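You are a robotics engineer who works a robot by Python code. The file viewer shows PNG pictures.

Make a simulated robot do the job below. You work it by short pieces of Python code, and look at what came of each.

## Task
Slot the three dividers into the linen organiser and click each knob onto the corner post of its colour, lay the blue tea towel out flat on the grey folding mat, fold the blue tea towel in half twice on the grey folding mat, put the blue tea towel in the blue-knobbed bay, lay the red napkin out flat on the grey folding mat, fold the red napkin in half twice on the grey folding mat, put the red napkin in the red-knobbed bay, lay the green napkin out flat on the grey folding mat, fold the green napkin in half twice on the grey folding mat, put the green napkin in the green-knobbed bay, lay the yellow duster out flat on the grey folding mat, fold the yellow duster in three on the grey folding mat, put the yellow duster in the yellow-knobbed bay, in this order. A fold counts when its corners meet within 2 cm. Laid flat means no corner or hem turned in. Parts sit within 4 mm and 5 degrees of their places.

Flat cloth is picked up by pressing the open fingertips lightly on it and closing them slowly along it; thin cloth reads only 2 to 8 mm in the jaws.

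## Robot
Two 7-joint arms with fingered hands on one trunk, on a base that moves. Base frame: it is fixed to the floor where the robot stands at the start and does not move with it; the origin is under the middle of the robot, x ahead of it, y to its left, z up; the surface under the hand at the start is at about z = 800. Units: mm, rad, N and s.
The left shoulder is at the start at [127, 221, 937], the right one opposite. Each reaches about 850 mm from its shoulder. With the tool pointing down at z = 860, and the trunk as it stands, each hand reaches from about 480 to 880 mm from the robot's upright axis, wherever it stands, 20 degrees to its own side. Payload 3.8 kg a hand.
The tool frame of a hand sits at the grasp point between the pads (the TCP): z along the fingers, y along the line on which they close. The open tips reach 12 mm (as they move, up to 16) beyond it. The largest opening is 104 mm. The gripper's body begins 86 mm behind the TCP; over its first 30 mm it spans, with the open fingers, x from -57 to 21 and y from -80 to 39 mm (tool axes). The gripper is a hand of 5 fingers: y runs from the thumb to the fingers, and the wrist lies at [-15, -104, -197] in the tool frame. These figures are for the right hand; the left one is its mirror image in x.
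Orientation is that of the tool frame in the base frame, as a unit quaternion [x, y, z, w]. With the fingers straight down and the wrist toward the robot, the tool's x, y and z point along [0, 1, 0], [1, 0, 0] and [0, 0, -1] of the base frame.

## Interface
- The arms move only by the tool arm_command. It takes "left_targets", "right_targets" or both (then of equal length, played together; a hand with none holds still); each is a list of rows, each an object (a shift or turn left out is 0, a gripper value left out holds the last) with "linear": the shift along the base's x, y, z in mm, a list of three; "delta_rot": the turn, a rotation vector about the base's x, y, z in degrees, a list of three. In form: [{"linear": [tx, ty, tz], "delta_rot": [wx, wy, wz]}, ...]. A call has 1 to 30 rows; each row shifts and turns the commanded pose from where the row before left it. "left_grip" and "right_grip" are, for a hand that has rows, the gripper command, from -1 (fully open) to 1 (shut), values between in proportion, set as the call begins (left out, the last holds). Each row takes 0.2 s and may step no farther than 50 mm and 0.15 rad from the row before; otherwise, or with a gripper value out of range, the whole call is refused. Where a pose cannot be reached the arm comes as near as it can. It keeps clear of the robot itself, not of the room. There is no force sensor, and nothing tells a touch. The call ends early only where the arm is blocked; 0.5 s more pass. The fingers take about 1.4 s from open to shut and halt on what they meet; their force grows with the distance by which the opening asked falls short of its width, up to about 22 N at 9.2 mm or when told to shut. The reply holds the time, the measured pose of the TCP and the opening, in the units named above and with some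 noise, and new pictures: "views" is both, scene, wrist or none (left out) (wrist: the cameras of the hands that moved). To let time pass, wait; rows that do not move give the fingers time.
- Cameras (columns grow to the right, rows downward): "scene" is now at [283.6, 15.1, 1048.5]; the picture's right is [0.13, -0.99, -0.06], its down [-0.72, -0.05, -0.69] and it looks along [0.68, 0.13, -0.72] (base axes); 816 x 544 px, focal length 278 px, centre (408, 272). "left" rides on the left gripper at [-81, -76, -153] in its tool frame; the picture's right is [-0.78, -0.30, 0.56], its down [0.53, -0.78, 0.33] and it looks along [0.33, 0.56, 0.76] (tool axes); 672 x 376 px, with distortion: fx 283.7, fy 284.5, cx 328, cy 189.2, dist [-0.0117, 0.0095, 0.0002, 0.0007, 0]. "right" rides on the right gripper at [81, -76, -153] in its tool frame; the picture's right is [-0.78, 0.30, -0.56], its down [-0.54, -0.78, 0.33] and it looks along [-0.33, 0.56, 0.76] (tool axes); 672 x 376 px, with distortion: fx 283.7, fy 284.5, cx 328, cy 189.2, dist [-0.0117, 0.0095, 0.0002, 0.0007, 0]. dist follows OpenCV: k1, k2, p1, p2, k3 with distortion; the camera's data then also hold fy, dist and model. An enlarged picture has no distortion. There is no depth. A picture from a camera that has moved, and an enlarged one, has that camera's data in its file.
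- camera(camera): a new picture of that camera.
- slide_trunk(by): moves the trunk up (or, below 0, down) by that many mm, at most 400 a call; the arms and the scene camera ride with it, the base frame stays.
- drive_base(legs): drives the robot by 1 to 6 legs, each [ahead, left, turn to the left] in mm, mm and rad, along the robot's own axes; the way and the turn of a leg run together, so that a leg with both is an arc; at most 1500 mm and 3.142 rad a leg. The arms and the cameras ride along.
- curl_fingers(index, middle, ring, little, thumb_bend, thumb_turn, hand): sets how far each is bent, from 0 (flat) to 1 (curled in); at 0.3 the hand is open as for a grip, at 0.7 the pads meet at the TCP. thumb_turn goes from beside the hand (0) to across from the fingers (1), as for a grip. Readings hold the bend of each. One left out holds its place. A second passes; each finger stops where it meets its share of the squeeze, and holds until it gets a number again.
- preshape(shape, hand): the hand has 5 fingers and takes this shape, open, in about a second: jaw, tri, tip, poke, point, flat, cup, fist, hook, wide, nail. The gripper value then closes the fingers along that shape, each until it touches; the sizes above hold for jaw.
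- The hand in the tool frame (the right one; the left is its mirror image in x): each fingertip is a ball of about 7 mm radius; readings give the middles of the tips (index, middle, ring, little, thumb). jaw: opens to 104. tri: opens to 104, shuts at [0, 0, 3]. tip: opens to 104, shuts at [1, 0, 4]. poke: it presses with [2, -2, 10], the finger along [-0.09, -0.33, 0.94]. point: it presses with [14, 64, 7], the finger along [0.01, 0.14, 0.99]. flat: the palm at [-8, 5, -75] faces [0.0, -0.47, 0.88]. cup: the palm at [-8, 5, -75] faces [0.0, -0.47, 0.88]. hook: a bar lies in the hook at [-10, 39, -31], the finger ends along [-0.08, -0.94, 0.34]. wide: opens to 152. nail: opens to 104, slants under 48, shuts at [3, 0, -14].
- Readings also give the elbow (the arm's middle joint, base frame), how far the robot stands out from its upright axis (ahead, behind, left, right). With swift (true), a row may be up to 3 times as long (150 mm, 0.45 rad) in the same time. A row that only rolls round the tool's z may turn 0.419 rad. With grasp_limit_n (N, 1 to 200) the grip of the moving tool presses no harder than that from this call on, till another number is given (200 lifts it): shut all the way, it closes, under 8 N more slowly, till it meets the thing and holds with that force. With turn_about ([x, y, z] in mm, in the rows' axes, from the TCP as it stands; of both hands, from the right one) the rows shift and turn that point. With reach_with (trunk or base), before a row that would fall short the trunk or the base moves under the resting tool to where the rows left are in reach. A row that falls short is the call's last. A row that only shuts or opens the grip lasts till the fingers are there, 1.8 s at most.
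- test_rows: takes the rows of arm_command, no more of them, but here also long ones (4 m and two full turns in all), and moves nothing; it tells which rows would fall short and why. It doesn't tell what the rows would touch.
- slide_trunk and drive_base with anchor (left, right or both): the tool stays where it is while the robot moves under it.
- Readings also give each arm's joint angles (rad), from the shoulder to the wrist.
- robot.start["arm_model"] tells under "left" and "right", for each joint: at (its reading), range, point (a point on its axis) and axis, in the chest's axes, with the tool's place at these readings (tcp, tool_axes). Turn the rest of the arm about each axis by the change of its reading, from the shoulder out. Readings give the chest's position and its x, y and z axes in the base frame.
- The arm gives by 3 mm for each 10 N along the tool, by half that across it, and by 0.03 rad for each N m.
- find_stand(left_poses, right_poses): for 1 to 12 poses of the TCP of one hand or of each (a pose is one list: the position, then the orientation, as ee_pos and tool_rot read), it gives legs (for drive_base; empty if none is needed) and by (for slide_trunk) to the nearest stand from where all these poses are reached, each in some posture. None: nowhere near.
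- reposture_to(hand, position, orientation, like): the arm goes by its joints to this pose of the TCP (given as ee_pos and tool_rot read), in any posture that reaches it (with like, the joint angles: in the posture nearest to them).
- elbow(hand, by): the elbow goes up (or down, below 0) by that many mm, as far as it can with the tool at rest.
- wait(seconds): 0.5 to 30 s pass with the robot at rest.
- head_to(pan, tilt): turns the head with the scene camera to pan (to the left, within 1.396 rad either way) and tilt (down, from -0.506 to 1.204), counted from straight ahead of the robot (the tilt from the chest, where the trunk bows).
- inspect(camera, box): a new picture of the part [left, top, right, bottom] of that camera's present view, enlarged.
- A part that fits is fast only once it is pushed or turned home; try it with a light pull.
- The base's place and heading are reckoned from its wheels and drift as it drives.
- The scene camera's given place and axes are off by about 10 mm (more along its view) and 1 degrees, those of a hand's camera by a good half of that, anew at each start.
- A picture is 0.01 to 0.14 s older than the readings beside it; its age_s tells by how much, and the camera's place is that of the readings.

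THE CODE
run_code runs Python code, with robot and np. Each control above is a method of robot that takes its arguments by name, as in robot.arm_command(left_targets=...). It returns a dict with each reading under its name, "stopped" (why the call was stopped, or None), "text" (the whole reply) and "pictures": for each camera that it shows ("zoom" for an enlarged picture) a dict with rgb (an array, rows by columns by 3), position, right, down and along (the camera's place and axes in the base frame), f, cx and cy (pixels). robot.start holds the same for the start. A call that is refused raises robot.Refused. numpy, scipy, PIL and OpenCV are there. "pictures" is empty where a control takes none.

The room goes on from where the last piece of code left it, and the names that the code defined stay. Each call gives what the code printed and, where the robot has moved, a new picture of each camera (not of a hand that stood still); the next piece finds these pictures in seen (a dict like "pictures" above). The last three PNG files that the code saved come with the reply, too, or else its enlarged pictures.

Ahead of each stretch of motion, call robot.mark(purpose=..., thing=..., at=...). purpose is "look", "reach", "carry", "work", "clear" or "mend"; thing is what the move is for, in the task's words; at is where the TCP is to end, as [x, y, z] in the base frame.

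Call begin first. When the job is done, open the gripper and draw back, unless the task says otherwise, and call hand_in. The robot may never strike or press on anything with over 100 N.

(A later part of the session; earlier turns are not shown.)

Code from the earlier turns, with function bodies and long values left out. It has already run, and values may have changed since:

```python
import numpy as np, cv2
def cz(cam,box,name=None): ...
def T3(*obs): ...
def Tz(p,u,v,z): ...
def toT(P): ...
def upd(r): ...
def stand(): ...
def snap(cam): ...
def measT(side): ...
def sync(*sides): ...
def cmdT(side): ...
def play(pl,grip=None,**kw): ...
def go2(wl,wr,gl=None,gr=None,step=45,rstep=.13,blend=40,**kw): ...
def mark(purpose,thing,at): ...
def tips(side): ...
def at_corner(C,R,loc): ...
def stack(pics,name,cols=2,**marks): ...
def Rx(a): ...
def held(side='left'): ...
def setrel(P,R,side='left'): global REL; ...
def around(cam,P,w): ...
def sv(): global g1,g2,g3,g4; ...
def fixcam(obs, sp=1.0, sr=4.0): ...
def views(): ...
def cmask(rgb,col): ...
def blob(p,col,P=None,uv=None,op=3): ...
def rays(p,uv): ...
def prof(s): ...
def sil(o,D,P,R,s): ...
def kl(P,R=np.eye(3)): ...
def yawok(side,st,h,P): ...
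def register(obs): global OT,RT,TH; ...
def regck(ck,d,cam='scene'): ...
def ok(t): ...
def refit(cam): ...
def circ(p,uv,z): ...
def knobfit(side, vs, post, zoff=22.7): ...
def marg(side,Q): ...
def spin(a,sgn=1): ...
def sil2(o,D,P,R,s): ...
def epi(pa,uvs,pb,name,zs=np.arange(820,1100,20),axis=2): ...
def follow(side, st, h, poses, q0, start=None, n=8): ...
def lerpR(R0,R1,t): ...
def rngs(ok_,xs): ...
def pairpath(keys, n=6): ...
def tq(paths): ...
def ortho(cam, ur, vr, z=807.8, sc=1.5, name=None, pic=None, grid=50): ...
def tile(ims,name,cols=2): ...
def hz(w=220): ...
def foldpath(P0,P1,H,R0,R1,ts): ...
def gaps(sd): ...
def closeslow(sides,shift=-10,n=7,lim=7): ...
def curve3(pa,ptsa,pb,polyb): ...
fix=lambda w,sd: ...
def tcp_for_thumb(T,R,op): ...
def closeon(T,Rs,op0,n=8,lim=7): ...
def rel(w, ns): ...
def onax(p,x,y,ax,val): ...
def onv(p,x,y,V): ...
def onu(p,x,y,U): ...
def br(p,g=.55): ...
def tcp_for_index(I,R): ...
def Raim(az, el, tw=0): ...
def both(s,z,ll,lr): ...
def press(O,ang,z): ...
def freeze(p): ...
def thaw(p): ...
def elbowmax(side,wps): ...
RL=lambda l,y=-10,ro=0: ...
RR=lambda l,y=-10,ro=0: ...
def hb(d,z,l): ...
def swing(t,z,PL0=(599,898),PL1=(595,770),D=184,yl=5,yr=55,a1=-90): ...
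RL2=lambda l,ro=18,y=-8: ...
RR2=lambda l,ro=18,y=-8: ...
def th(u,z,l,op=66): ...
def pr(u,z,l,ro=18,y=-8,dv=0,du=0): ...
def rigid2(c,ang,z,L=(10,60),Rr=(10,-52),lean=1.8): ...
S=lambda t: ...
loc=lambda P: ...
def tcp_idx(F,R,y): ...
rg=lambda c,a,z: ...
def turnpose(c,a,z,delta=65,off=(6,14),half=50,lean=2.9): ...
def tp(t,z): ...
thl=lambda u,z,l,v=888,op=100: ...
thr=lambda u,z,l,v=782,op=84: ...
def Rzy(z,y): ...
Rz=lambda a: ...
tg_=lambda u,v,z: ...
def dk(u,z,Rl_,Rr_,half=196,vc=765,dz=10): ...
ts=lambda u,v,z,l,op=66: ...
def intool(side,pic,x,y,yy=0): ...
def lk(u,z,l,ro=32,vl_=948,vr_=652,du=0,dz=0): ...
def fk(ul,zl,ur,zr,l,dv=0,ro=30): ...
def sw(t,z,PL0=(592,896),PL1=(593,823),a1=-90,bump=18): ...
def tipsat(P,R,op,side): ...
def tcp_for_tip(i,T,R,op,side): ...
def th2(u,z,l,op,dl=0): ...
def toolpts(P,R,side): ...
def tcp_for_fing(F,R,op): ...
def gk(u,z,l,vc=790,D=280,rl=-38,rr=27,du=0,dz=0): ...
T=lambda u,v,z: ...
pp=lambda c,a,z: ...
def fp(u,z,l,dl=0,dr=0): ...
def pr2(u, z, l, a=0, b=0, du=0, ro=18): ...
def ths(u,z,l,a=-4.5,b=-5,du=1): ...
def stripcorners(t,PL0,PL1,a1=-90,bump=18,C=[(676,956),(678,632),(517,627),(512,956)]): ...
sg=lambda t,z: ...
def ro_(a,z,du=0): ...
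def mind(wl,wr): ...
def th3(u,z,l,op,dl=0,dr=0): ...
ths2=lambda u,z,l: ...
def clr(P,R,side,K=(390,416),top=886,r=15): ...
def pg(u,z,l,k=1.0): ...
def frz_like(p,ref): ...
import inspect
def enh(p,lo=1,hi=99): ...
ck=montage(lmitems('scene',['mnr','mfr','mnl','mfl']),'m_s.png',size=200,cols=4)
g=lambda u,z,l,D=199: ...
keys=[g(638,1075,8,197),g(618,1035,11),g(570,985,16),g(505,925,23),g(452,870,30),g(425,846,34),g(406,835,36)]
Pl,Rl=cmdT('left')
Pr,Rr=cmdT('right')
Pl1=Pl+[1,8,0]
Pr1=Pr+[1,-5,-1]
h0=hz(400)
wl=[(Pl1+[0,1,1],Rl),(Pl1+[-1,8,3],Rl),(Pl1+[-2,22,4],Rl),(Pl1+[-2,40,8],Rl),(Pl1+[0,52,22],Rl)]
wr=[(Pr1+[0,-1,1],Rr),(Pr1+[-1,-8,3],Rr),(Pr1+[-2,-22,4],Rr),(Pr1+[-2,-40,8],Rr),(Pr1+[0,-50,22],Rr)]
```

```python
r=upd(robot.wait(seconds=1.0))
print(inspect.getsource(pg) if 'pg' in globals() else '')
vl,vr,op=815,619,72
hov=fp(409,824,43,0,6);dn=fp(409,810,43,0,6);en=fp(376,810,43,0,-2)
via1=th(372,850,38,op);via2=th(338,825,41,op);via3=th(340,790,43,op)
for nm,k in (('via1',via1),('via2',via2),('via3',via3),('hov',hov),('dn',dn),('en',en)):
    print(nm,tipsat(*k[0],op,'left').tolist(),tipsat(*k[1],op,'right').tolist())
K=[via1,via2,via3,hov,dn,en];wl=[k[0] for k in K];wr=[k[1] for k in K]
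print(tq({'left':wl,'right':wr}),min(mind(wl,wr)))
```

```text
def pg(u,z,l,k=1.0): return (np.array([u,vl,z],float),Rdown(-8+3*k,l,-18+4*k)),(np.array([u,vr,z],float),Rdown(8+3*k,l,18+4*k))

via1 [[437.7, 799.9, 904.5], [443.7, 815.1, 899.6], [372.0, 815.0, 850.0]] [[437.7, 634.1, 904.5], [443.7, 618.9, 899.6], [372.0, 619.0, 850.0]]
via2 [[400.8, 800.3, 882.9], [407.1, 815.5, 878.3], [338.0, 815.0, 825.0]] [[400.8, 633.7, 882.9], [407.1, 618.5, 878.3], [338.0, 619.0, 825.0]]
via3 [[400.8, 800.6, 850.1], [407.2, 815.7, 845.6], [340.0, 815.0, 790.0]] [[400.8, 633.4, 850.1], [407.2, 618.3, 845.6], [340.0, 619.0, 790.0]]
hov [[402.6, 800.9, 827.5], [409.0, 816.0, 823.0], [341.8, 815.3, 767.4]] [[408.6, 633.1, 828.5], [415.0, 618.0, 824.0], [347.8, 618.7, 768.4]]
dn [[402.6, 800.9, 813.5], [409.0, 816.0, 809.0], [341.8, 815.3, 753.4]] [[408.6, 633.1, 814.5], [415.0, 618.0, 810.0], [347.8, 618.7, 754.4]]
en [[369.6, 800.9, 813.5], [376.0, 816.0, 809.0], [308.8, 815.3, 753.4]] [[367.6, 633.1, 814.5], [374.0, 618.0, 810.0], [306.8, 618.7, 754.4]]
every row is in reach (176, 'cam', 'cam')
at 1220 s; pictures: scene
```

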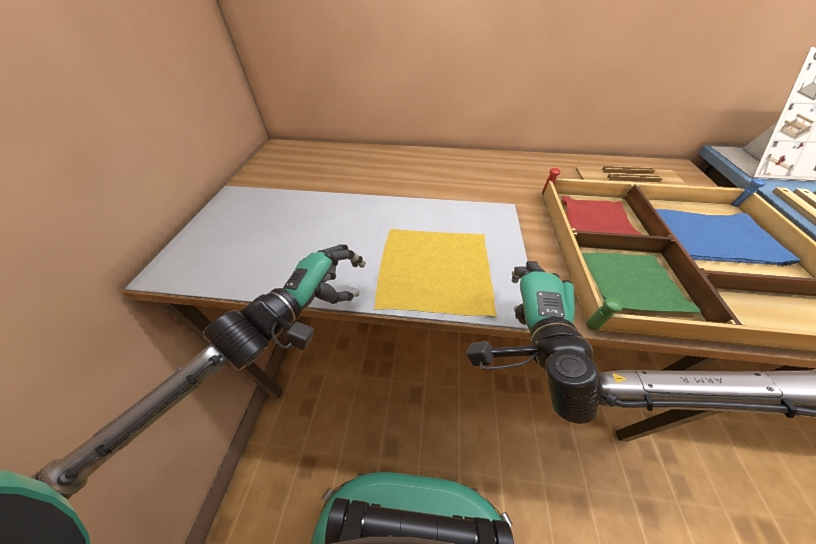

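```python
via1=th(366,840,38,op)
K=[via1,via2,via3,hov];mark('reach','near hem of the yellow duster',dn[0][0])
r=go2([k[0] for k in K],[k[1] for k in K],gl=op,gr=op,step=28,blend=20)
mark('work','near hem of the yellow duster',en[0][0])
K=[fp(409,815,43,0,6),dn]+[fp(409-33*t,810,43,0,6-8*t) for t in (.2,.5,.8,1)]
r=play({'left':[k[0] for k in K],'right':[k[1] for k in K]})
print(np.round([toT(t) for t in tips('left')[[0,1,4]]],1),np.round([toT(t) for t in tips('right')[[0,1,4]]],1))
ortho('scene',(300,660),(540,900),sc=2,name='b.png');stack(hz(400),'a.png',2)
```

```text
[[369.3 798.7 816.4]
 [375.8 814.7 813.6]
 [309.  815.8 756. ]] [[366.2 636.8 815.5]
 [374.1 621.7 813.3]
 [306.3 620.4 753.6]]
at 1224 s; pictures: scene, right, left, b.png, a.png
```

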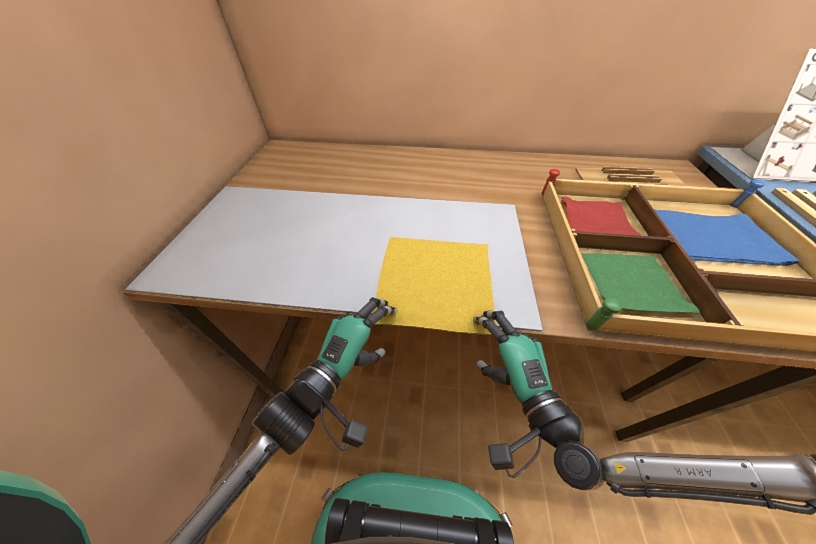

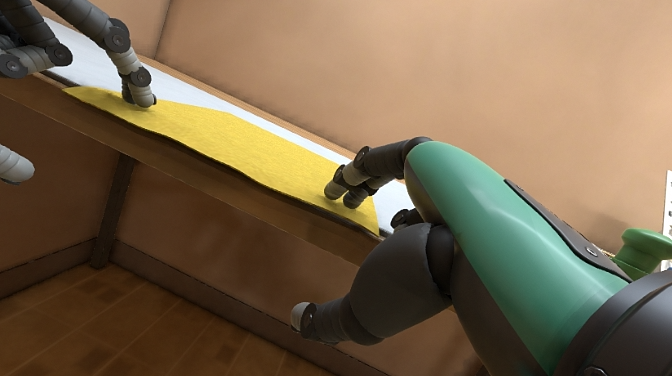

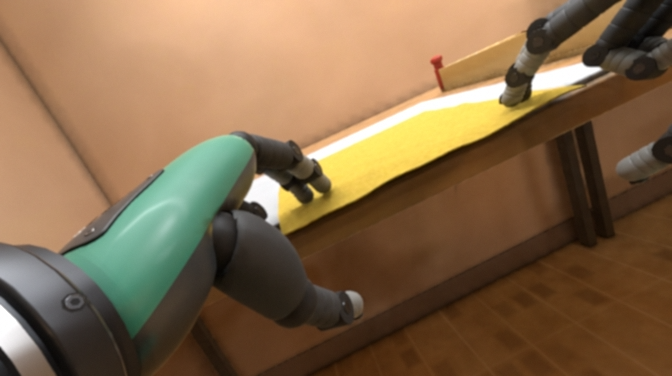

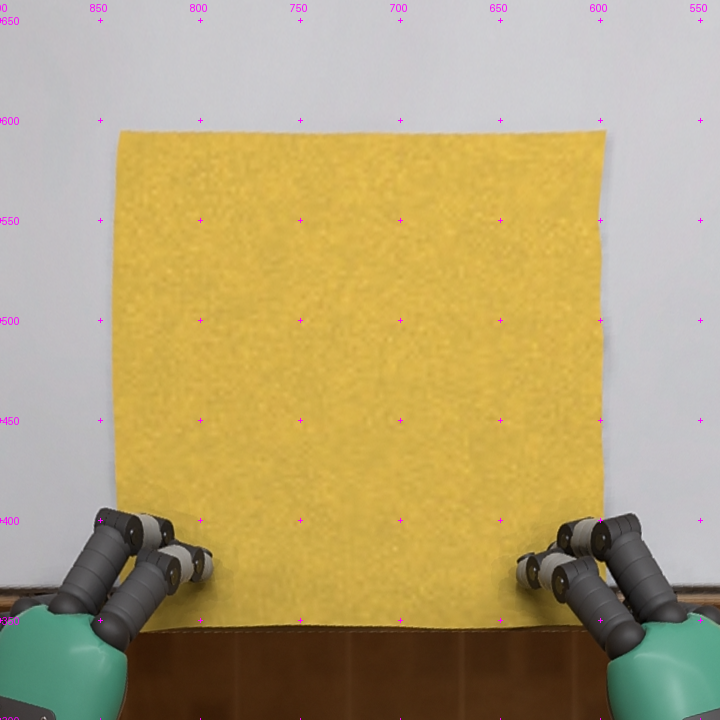

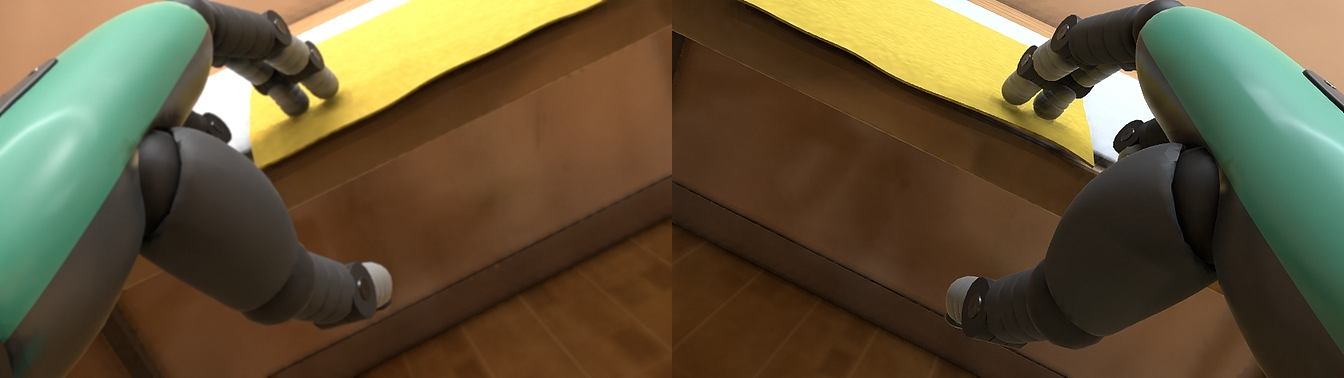

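```python
L0,R0_=snap('left'),snap('right')
la=cz('left',[245,185,365,252]);ra=cz('right',[310,185,430,252]);lb=cz('left',[500,55,620,122]);rb=cz('right',[35,60,155,127])
stack([la,ra,rb,lb],'a.png',2)
```

```text
at 1224 s; pictures: a.png
```

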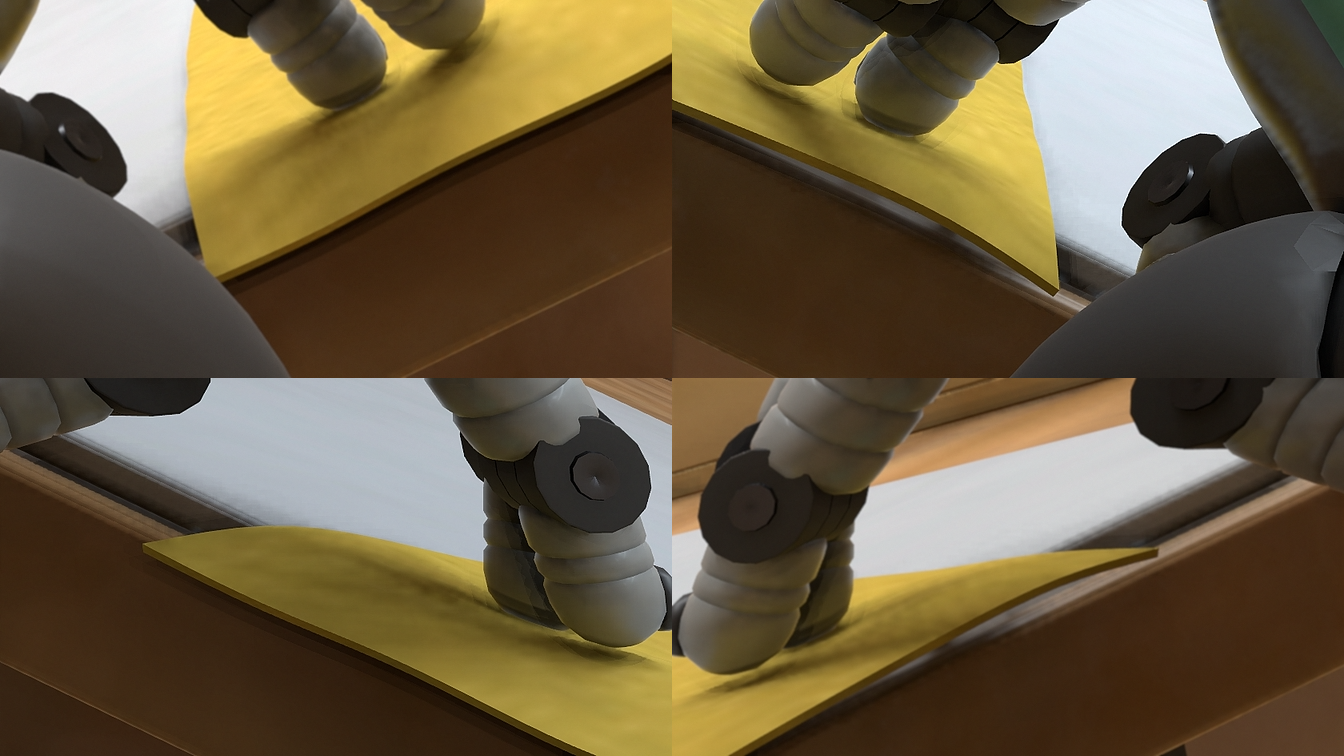

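```python
print('NL',T3((la,216,277),(rb,143,167)));print('NR',T3((ra,385,288),(lb,486,172)))
print('table top edge',Tz(rb,20,78,802.5),Tz(lb,640,112,802.5),Tz(ra,390,305,802.5))
print('table lower edge',Tz(la,670,250,778),Tz(rb,100,330,778))
print('mat edge',Tz(rb,100,75,805.8),Tz(lb,600,82,805.8))
```

```text
NL (array([343.21, 836.98, 805.22]), [1.0, 1.0])
NR (array([344.9 , 595.85, 807.82]), [1.1, 1.1])
table top edge [361.32 878.55 802.5 ] [361.03 553.64 802.5 ] [353.35 592.66 802.5 ]
table lower edge [356.77 783.56 778.  ] [353.04 849.75 778.  ]
mat edge [368.49 875.62 805.8 ] [372.49 544.88 805.8 ]
at 1224 s; pictures: none, as the robot has not moved
```

```python
up=fp(376,822,43,0,-2)
vl,vr,op=818,615,66
K=[up,th(326,776,43),th(343,786,42),th(351,796,40),th(352.5,805,37),th(354,812.5,33),th(360,820,28)]
mark('reach','near hem of the yellow duster',K[-1][0][0])
r=play({'left':[k[0] for k in K],'right':[k[1] for k in K]},{'left':op,'right':op})
print(np.round([toT(t) for t in tips('left')[[0,1,4]]],1),np.round([toT(t) for t in tips('right')[[0,1,4]]],1))
stack(hz(300),'a.png',2);ortho('scene',(300,660),(540,900),sc=2,name='b.png')
```

```text
[[428.9 799.2 859.8]
 [435.2 816.3 855.3]
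 [361.  817.6 820.1]] [[428.1 634.5 861.1]
 [432.8 619.6 855.4]
 [358.7 616.9 820.6]]
at 1226 s; pictures: scene, right, left, a.png, b.png
```

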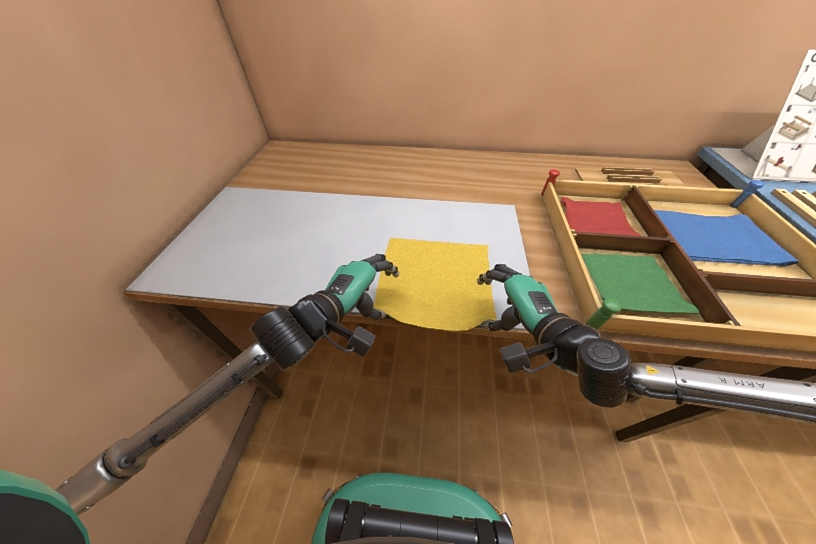

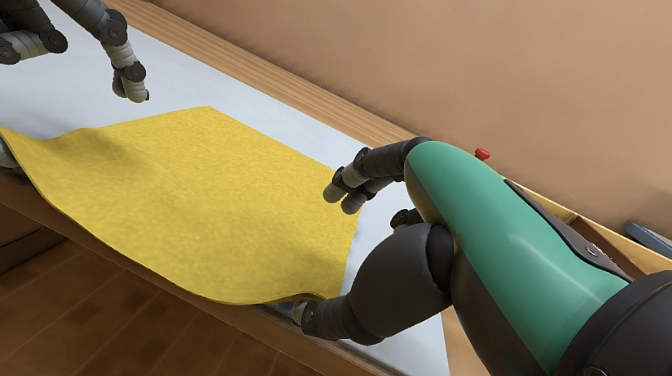

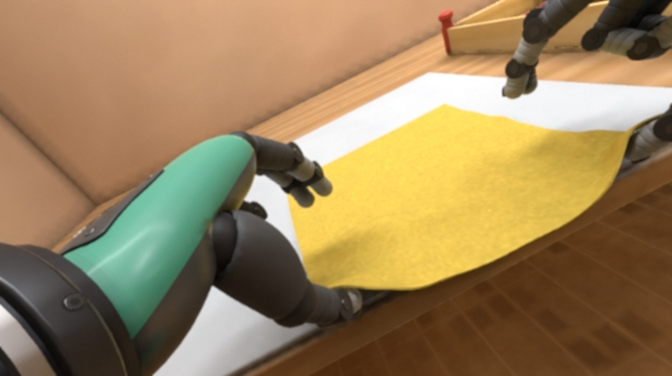

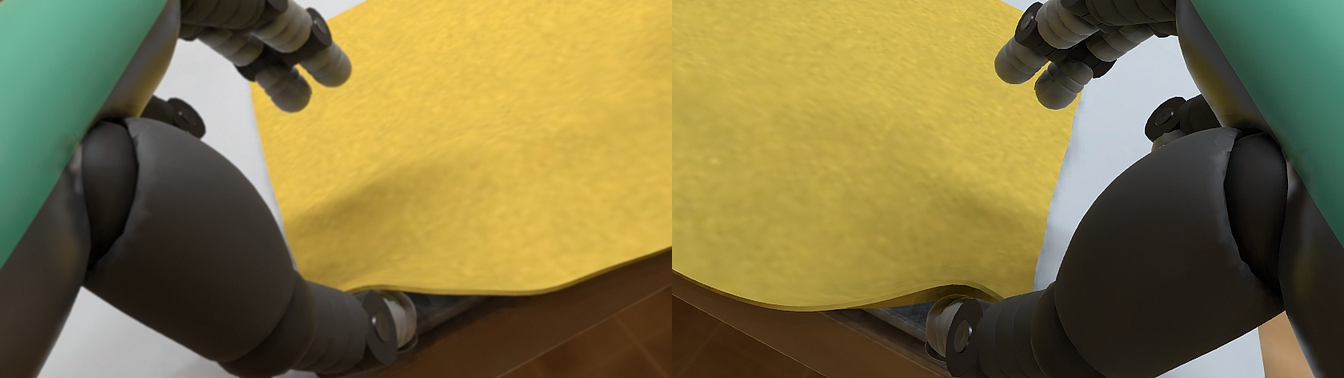

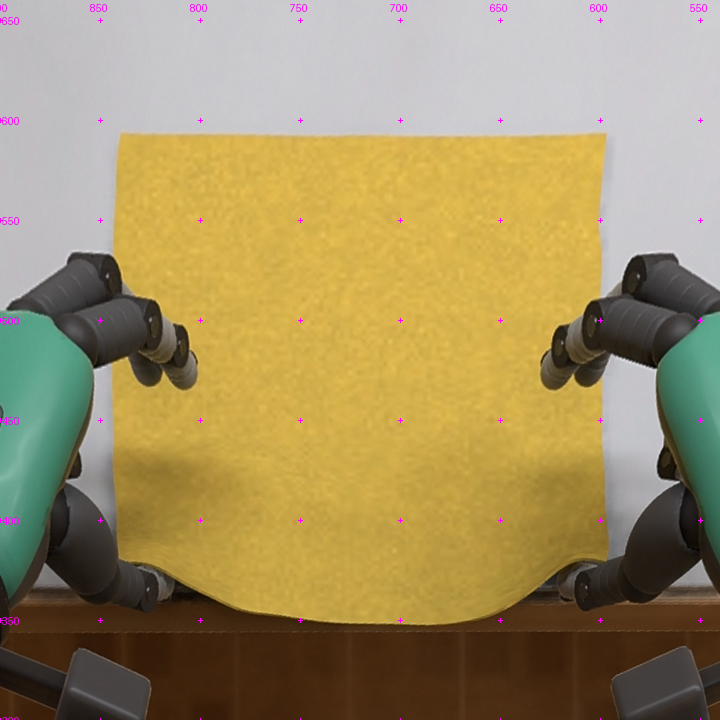

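```python
T={'left':[367,vl,821.5],'right':[368.5,vr-1,821.5]};Rs={'left':RL2(27),'right':RR2(27)}
mark('reach','near hem of the yellow duster',tcp_for_thumb(T['left'],Rs['left'],0))
r=closeon(T,Rs,op,n=8,lim=12)
r=play({sd:[cmdT(sd)]*3 for sd in T})
print(gaps('left'),gaps('right'),cmdT('left')[0],cmdT('right')[0],measT('left')[0],measT('right')[0])
stack(hz(200),'a.png',2);ortho('scene',(300,660),(540,900),sc=2,name='b.png')
```

```text
[11.6 12.9] [15.  13.3] [372.58 818.06 827.19] [374.08 613.94 827.19] [373.68 817.71 828.5 ] [374.57 614.94 827.2 ]
at 1230 s; pictures: scene, right, left, a.png, b.png
```

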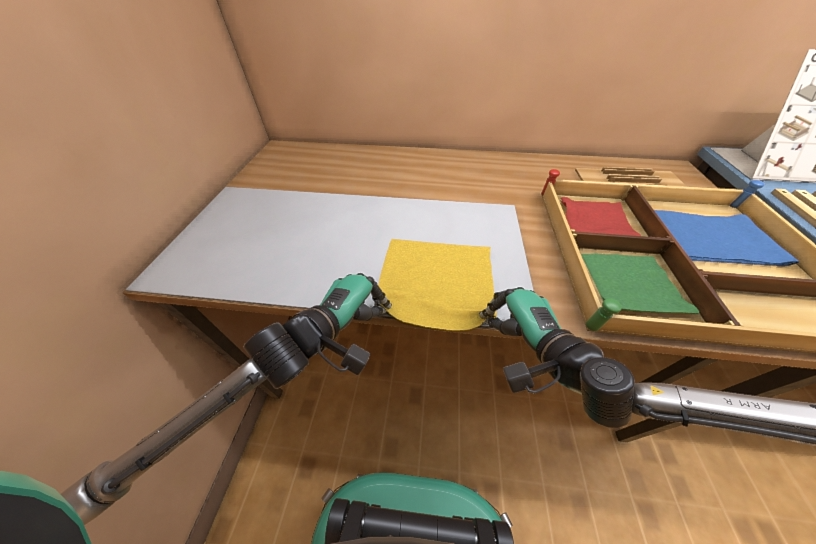

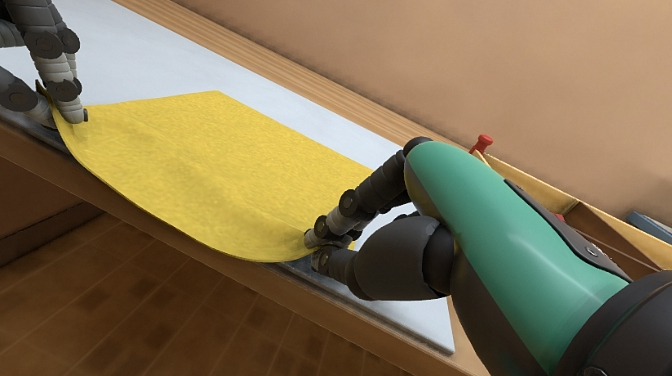

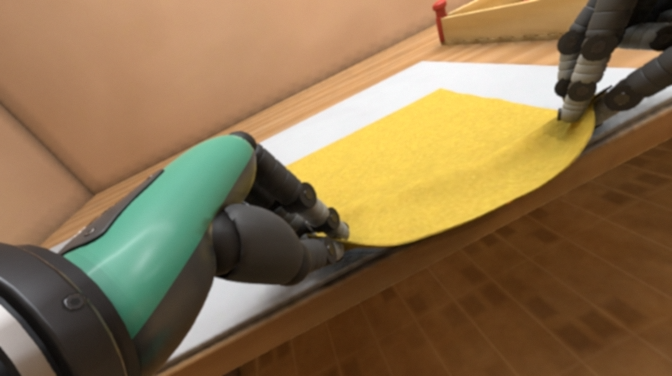

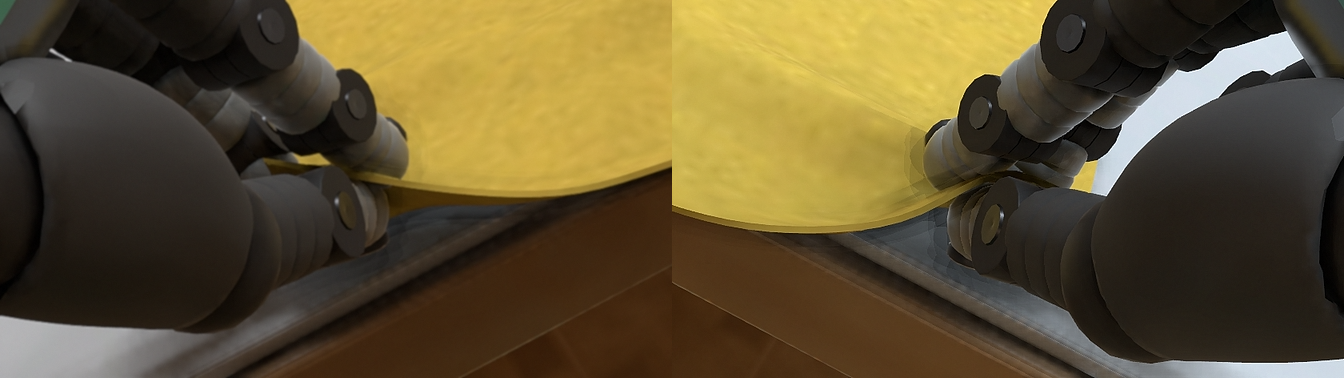

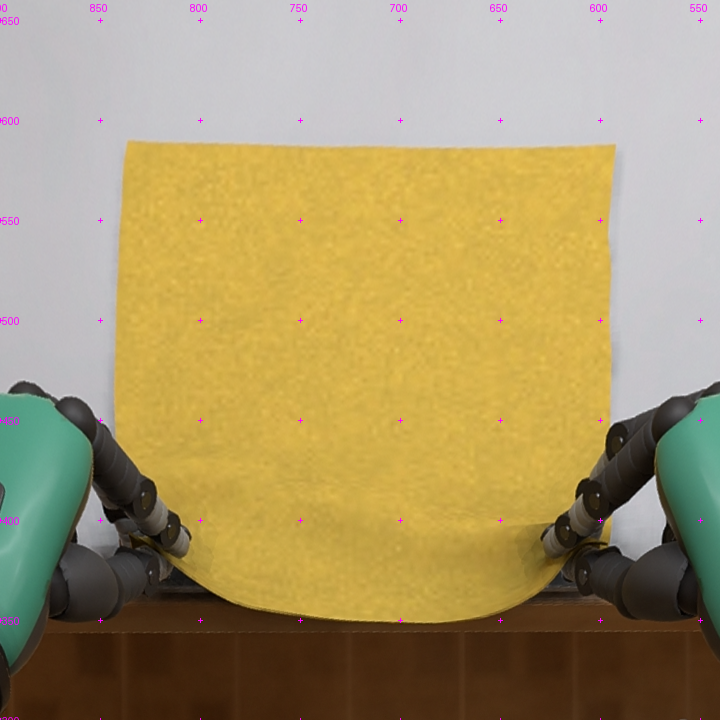

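```python
vl,vr=818,614
K=[pr2(386,838,24,2,-1),pr2(405,855,18,3,-2),pr2(430,865,10,3.5,-2),pr2(453,855,3,3.5,-2),pr2(468,840,-3,3.5,-2),pr2(476,829.5,-6,3.5,-2,0.5)]
wl=[k[0] for k in K];wr=[k[1] for k in K];print(tq({'left':wl,'right':wr}),min(mind(wl,wr)))
mark('work','first third of the yellow duster',wl[-1][0])
r=go2(wl,wr,step=16,rstep=.08,blend=12)
print(gaps('left'),gaps('right'),measT('left')[0],measT('right')[0])
stack(hz(420),'a.png',2);ortho('scene',(340,640),(540,900),sc=2,name='b.png')
```

```text
every row is in reach (167, 'cam', 'cam')
[11.6 12.9] [13.7 14.1] [475.74 821.52 830.4 ] [474.7  612.57 831.  ]
at 1233 s; pictures: scene, right, left, a.png, b.png
```

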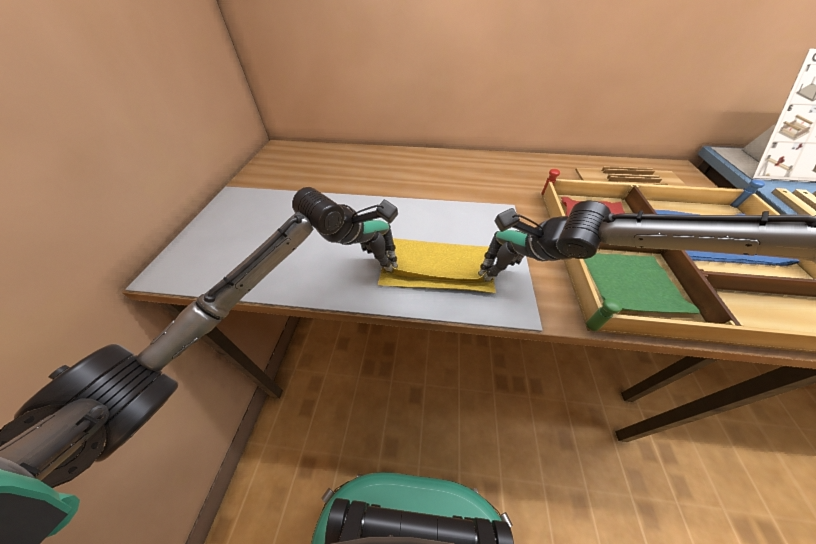

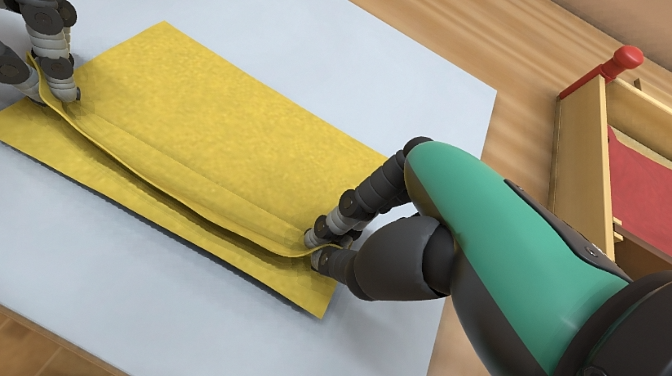

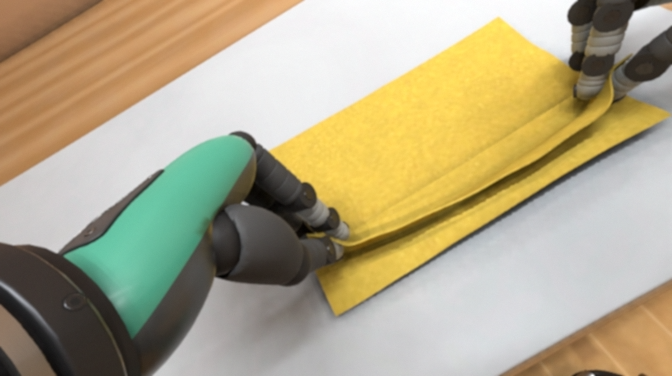

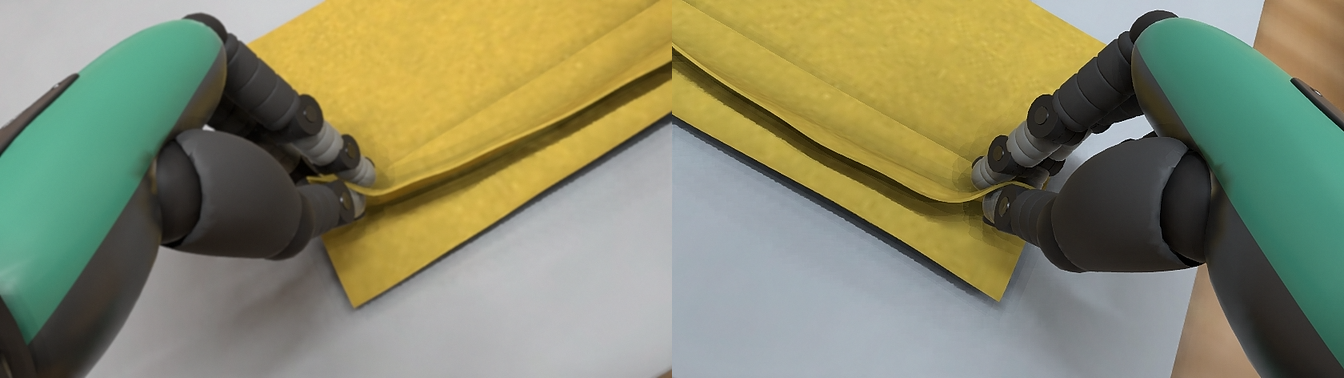

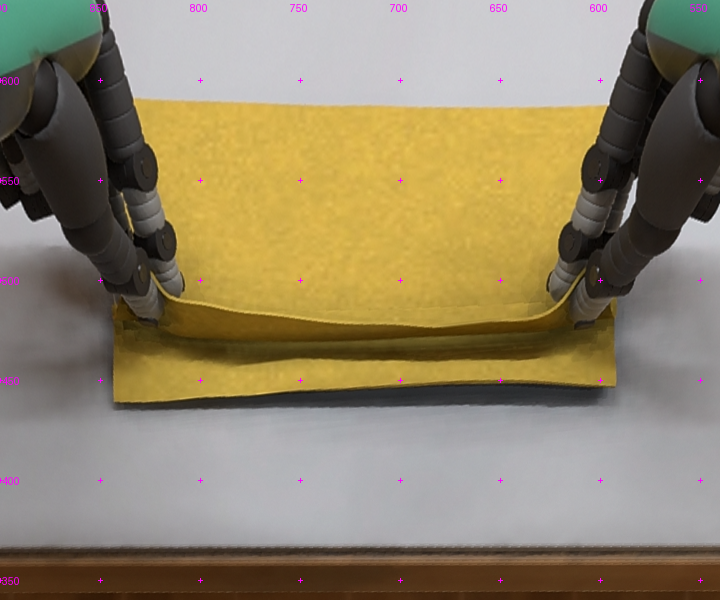

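```python
la=cz('left',[290,235,440,319]);ra=cz('right',[240,238,390,322]);lb=cz('left',[542,50,672,123]);rb=cz('right',[0,45,180,146])
stack([la,ra,rb,lb],'a.png',2)
sa=cz('scene',[365,250,435,297]);sb=cz('scene',[445,255,515,302]);stack([sa,sb],'b.png',2)
```

```text
at 1233 s; pictures: a.png, b.png
```

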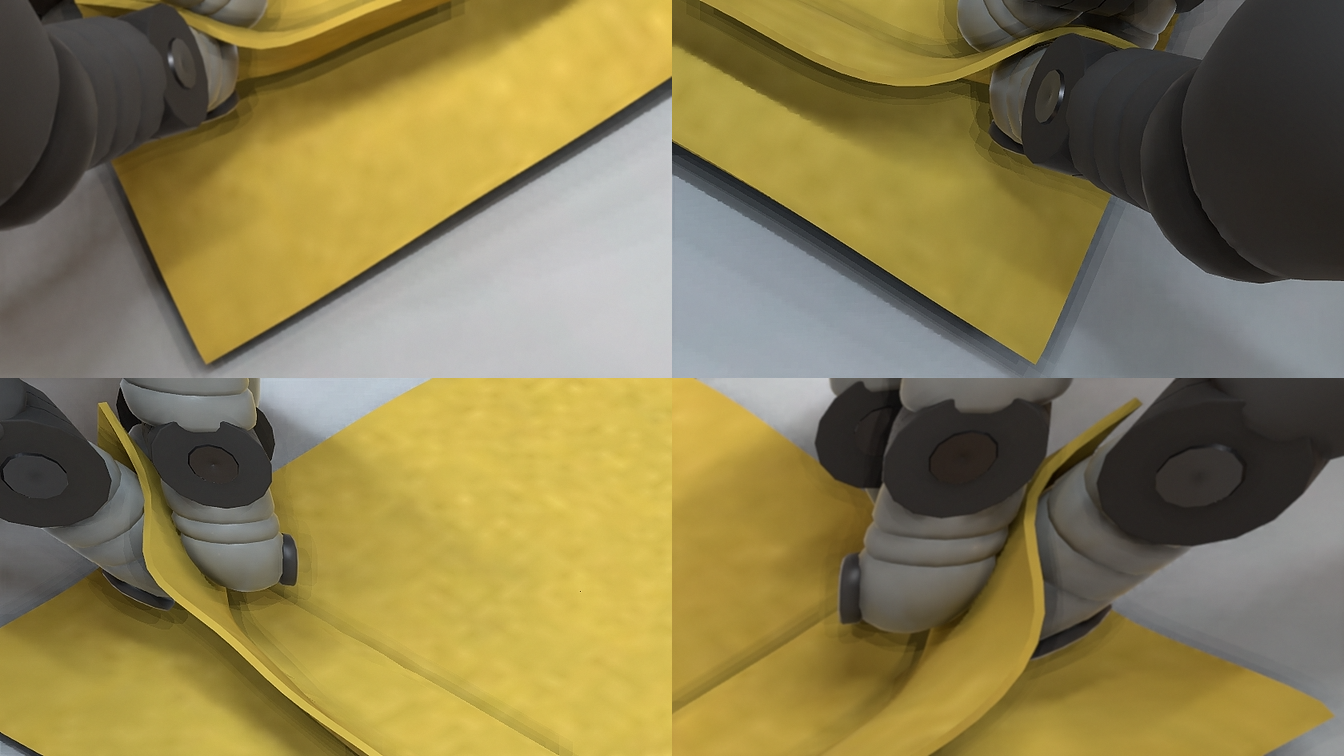

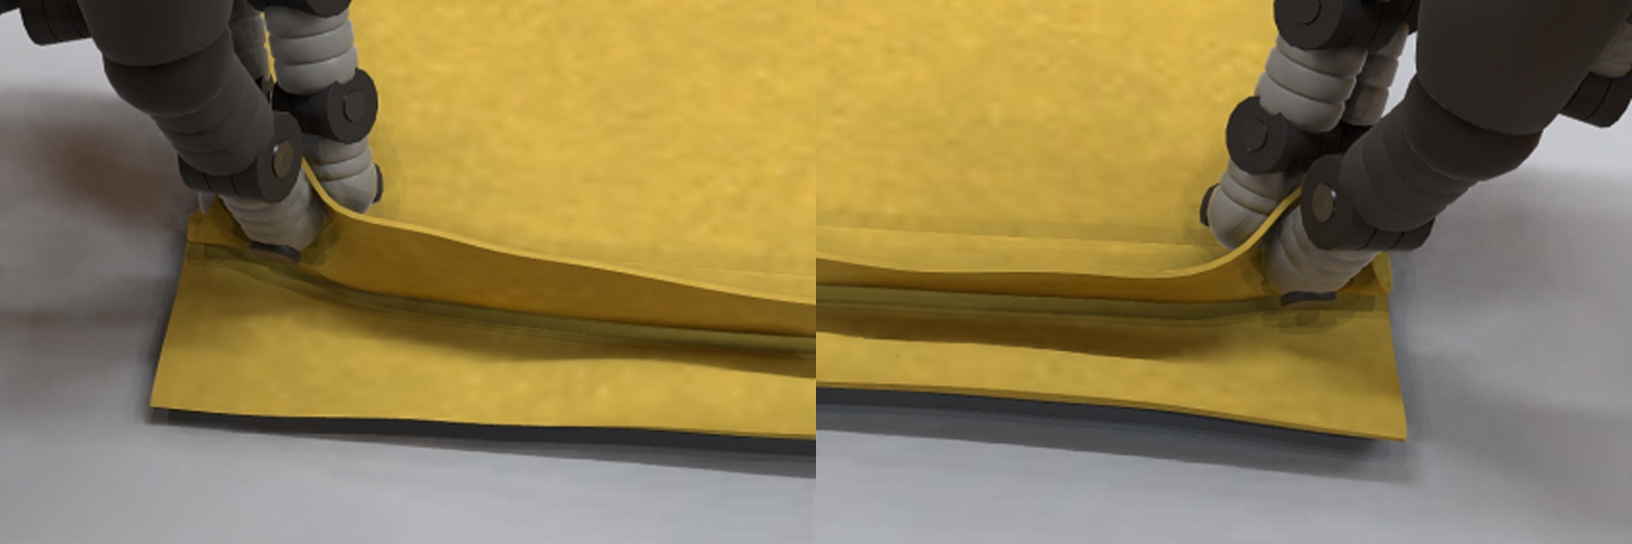

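```python
print('ridge L',T3((la,208,364),(sa,151,405)));print('ridge R',T3((ra,363,364),(sb,590,438),(lb,662,335)))
print('corner L',T3((rb,102,26),(la,80,2)));print('corner R',T3((lb,466,23),(ra,490,55)))
L0,R0_=snap('left'),snap('right')
print('far',Tz(R0_,164,21,807.8),Tz(L0,499,17,807.8))
print('crease2',Tz(rb,400,275,811),Tz(rb,570,375,811),Tz(lb,100,300,811),Tz(lb,10,360,811), Tz(sb,200,232,811))
hem=curve3(sb,[(0,258),(100,270),(250,275),(380,268)],ra,[(0,0),(100,55),(200,82),(270,82),(330,62)])
```

```text
ridge L (array([434.26, 840.37, 814.7 ]), [1.1, 1.1])
ridge R (array([437.72, 595.24, 819.84]), [1.1, 0.8, 0.3])
corner L (array([480.13, 827.18, 847.42]), [0.2, 0.2])
corner R (array([475.85, 601.64, 845.36]), [0.5, 0.5])
far [588.77 835.09 807.8 ] [584.91 590.64 807.8 ]
crease2 [482.08 792.18 811.  ] [482.05 754.9  811.  ] [480.44 628.17 811.  ] [479.52 643.42 811.  ] [485.87 662.9  811.  ]
(0, 258) [19.  0.  0.] [463.7 683.6 813. ]
(100, 270) [10.  0.  0.] [459.2 673.9 822.1]
(250, 275) [ 0. 17.  9.] [450.7 658.8 841.4]
(380, 268) [  0. 179.  76.] [453.3 636.4 843.3]
at 1233 s; pictures: none, as the robot has not moved
```

```python
K=[pr2(468,842,-2,4.5,-3),pr2(454,853,3,5,-3.5),pr2(450,849,2,5,-3.5,.5),pr2(455,839,-2,5,-3.5,1),pr2(460.5,829.5,-6,5,-3.5,1.2)]
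mark('work','first third of the yellow duster',K[-1][0][0])
r=play({'left':[k[0] for k in K],'right':[k[1] for k in K]})
print(gaps('left'),gaps('right'),measT('left')[0],measT('right')[0])
la=cz('left',[290,235,440,319]);ra=cz('right',[240,238,390,322]);stack([la,ra],'a.png',2)
sa=cz('scene',[365,255,435,302]);sb=cz('scene',[445,260,515,307]);stack([sa,sb],'b.png',2)
```

```text
[11.6 12.9] [13.9 12.6] [461.48 823.53 829.8 ] [459.97 611.72 830.8 ]
at 1234 s; pictures: scene, right, left, a.png, b.png
```

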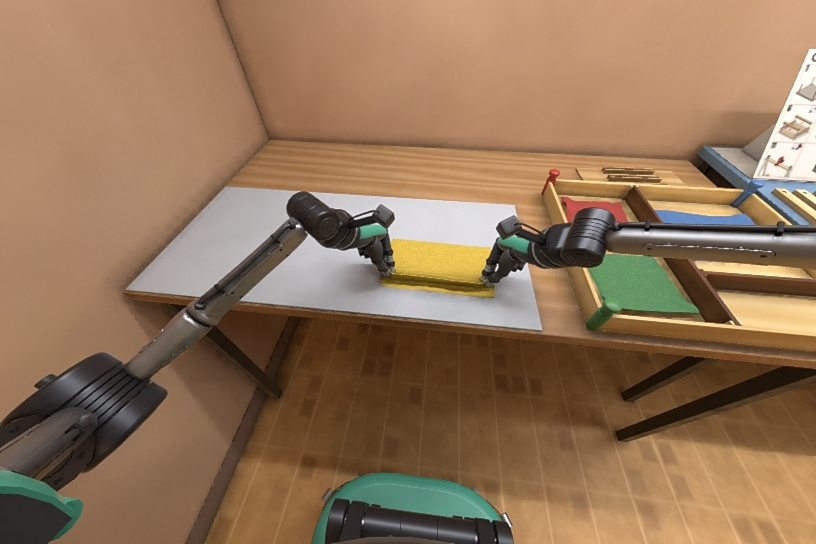

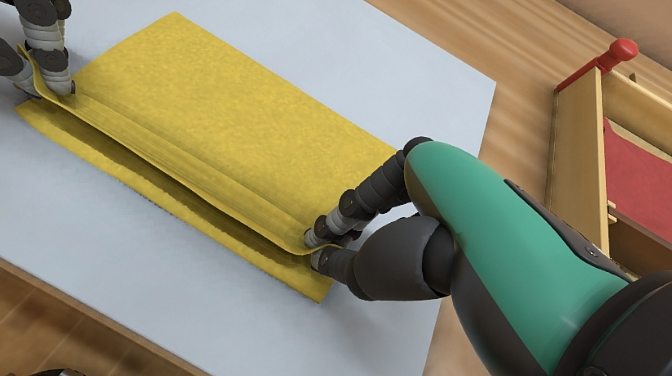

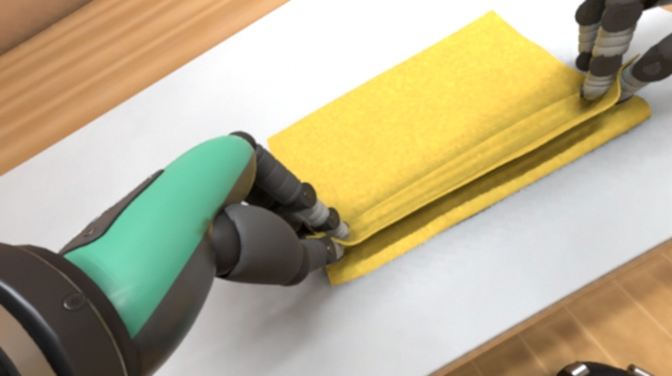

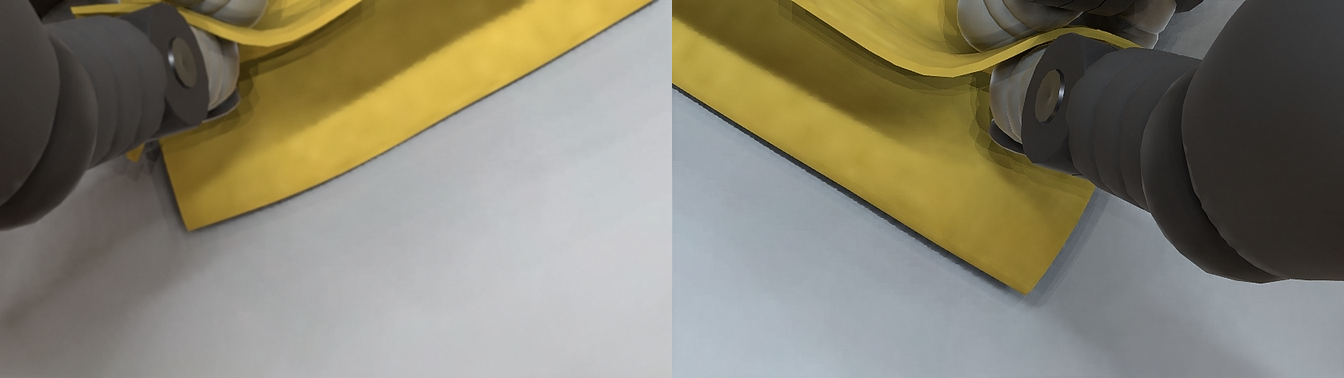

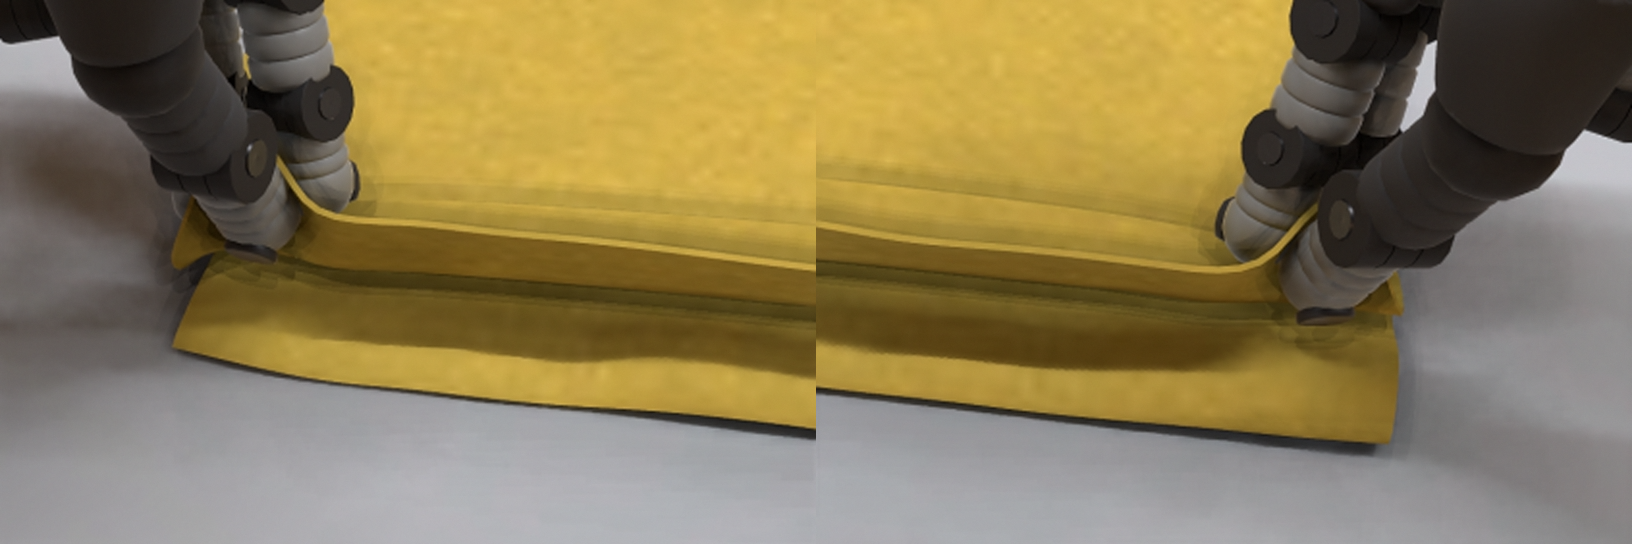

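```python
L0,R0_=snap('left'),snap('right')
print('ridge L',T3((la,189,231),(sa,173,347),(R0_,16,110)));print('ridge R',T3((ra,357,294),(sb,574,443),(L0,651,113)))
print('far',Tz(R0_,176,11,807.8),Tz(L0,492,11,807.8),Tz(L0,268,139,807.8))
lb=cz('left',[542,40,672,130]);rb=cz('right',[0,40,180,141]);stack([rb,lb],'a.png',2)
print('mid ridge',Tz(sa,500,402,810),Tz(sa,800,428,810),Tz(sb,250,418,810))
print('crease2',Tz(sa,700,212,812),Tz(sb,200,200,812))
ortho('scene',(400,620),(560,880),sc=2.5,name='b.png')
```

```text
ridge L (array([439.59, 838.57, 806.38]), [0.8, 1.4, 1.0])
ridge R (array([430.38, 596.47, 812.35]), [1.2, 1.3, 1.7])
far [588.29 832.85 807.8 ] [582.57 591.78 807.8 ] [587.62 833.02 807.8 ]
mid ridge [432.65 776.75 810.  ] [433.02 721.87 810.  ] [430.05 654.23 810.  ]
crease2 [480.71 743.87 812.  ] [478.51 663.01 812.  ]
at 1234 s; pictures: a.png, b.png
```

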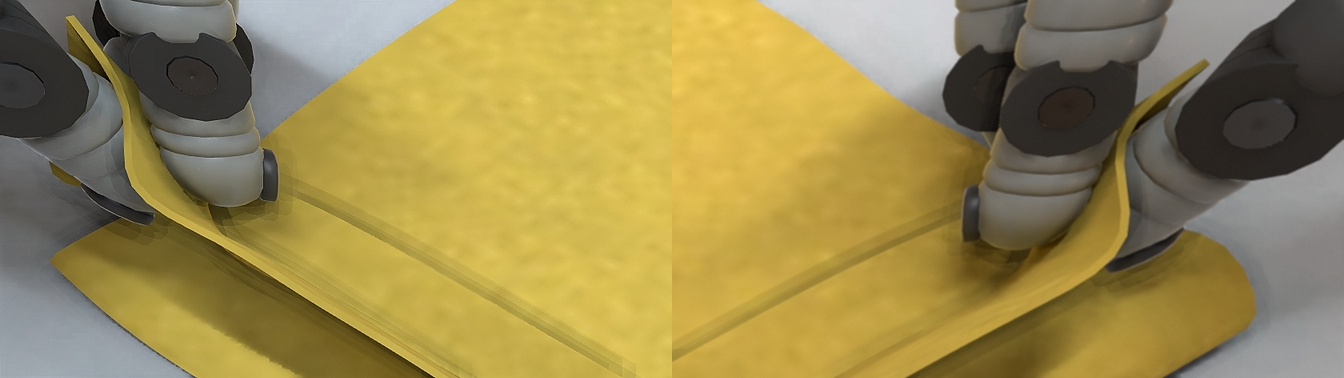

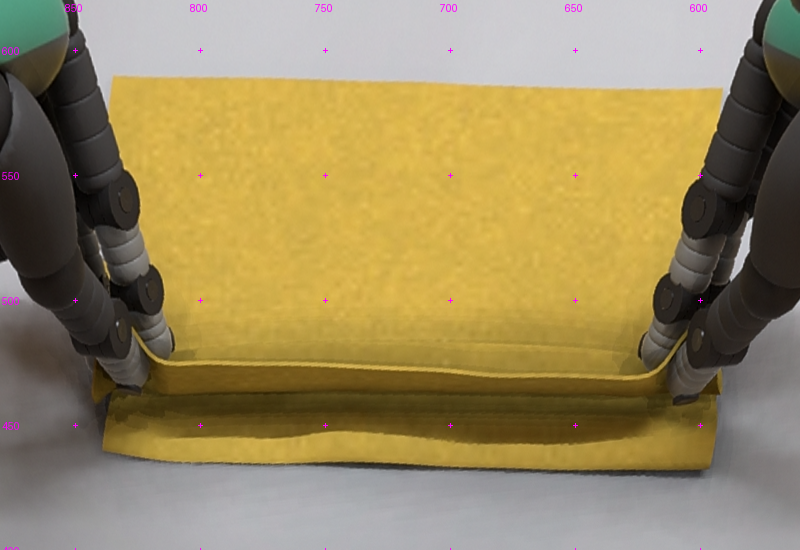

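```python
K=[pr2(460,850,-2,5,-3.5,1),pr2(448,869,4,5,-3.5,1.5),pr2(425,877,11,5,-3.5,2),pr2(400,868,19,5,-3.5,2),pr2(382,851,26,5,-3.5,2),pr2(372,836,30,5,-3.5,2)]
wl=[k[0] for k in K];wr=[k[1] for k in K]
mark('mend','first third of the yellow duster',wl[-1][0])
r=go2(wl,wr,step=18,rstep=.09,blend=12)
print(gaps('left'),gaps('right'),measT('left')[0],measT('right')[0])
stack([snap('left'),snap('right')],'a.png',2);ortho('scene',(320,640),(540,900),sc=2,name='b.png')
```

```text
[11.6 13.2] [13.7 13.4] [372.8  823.83 836.4 ] [369.44 610.91 836.3 ]
at 1237 s; pictures: scene, right, left, a.png, b.png
```

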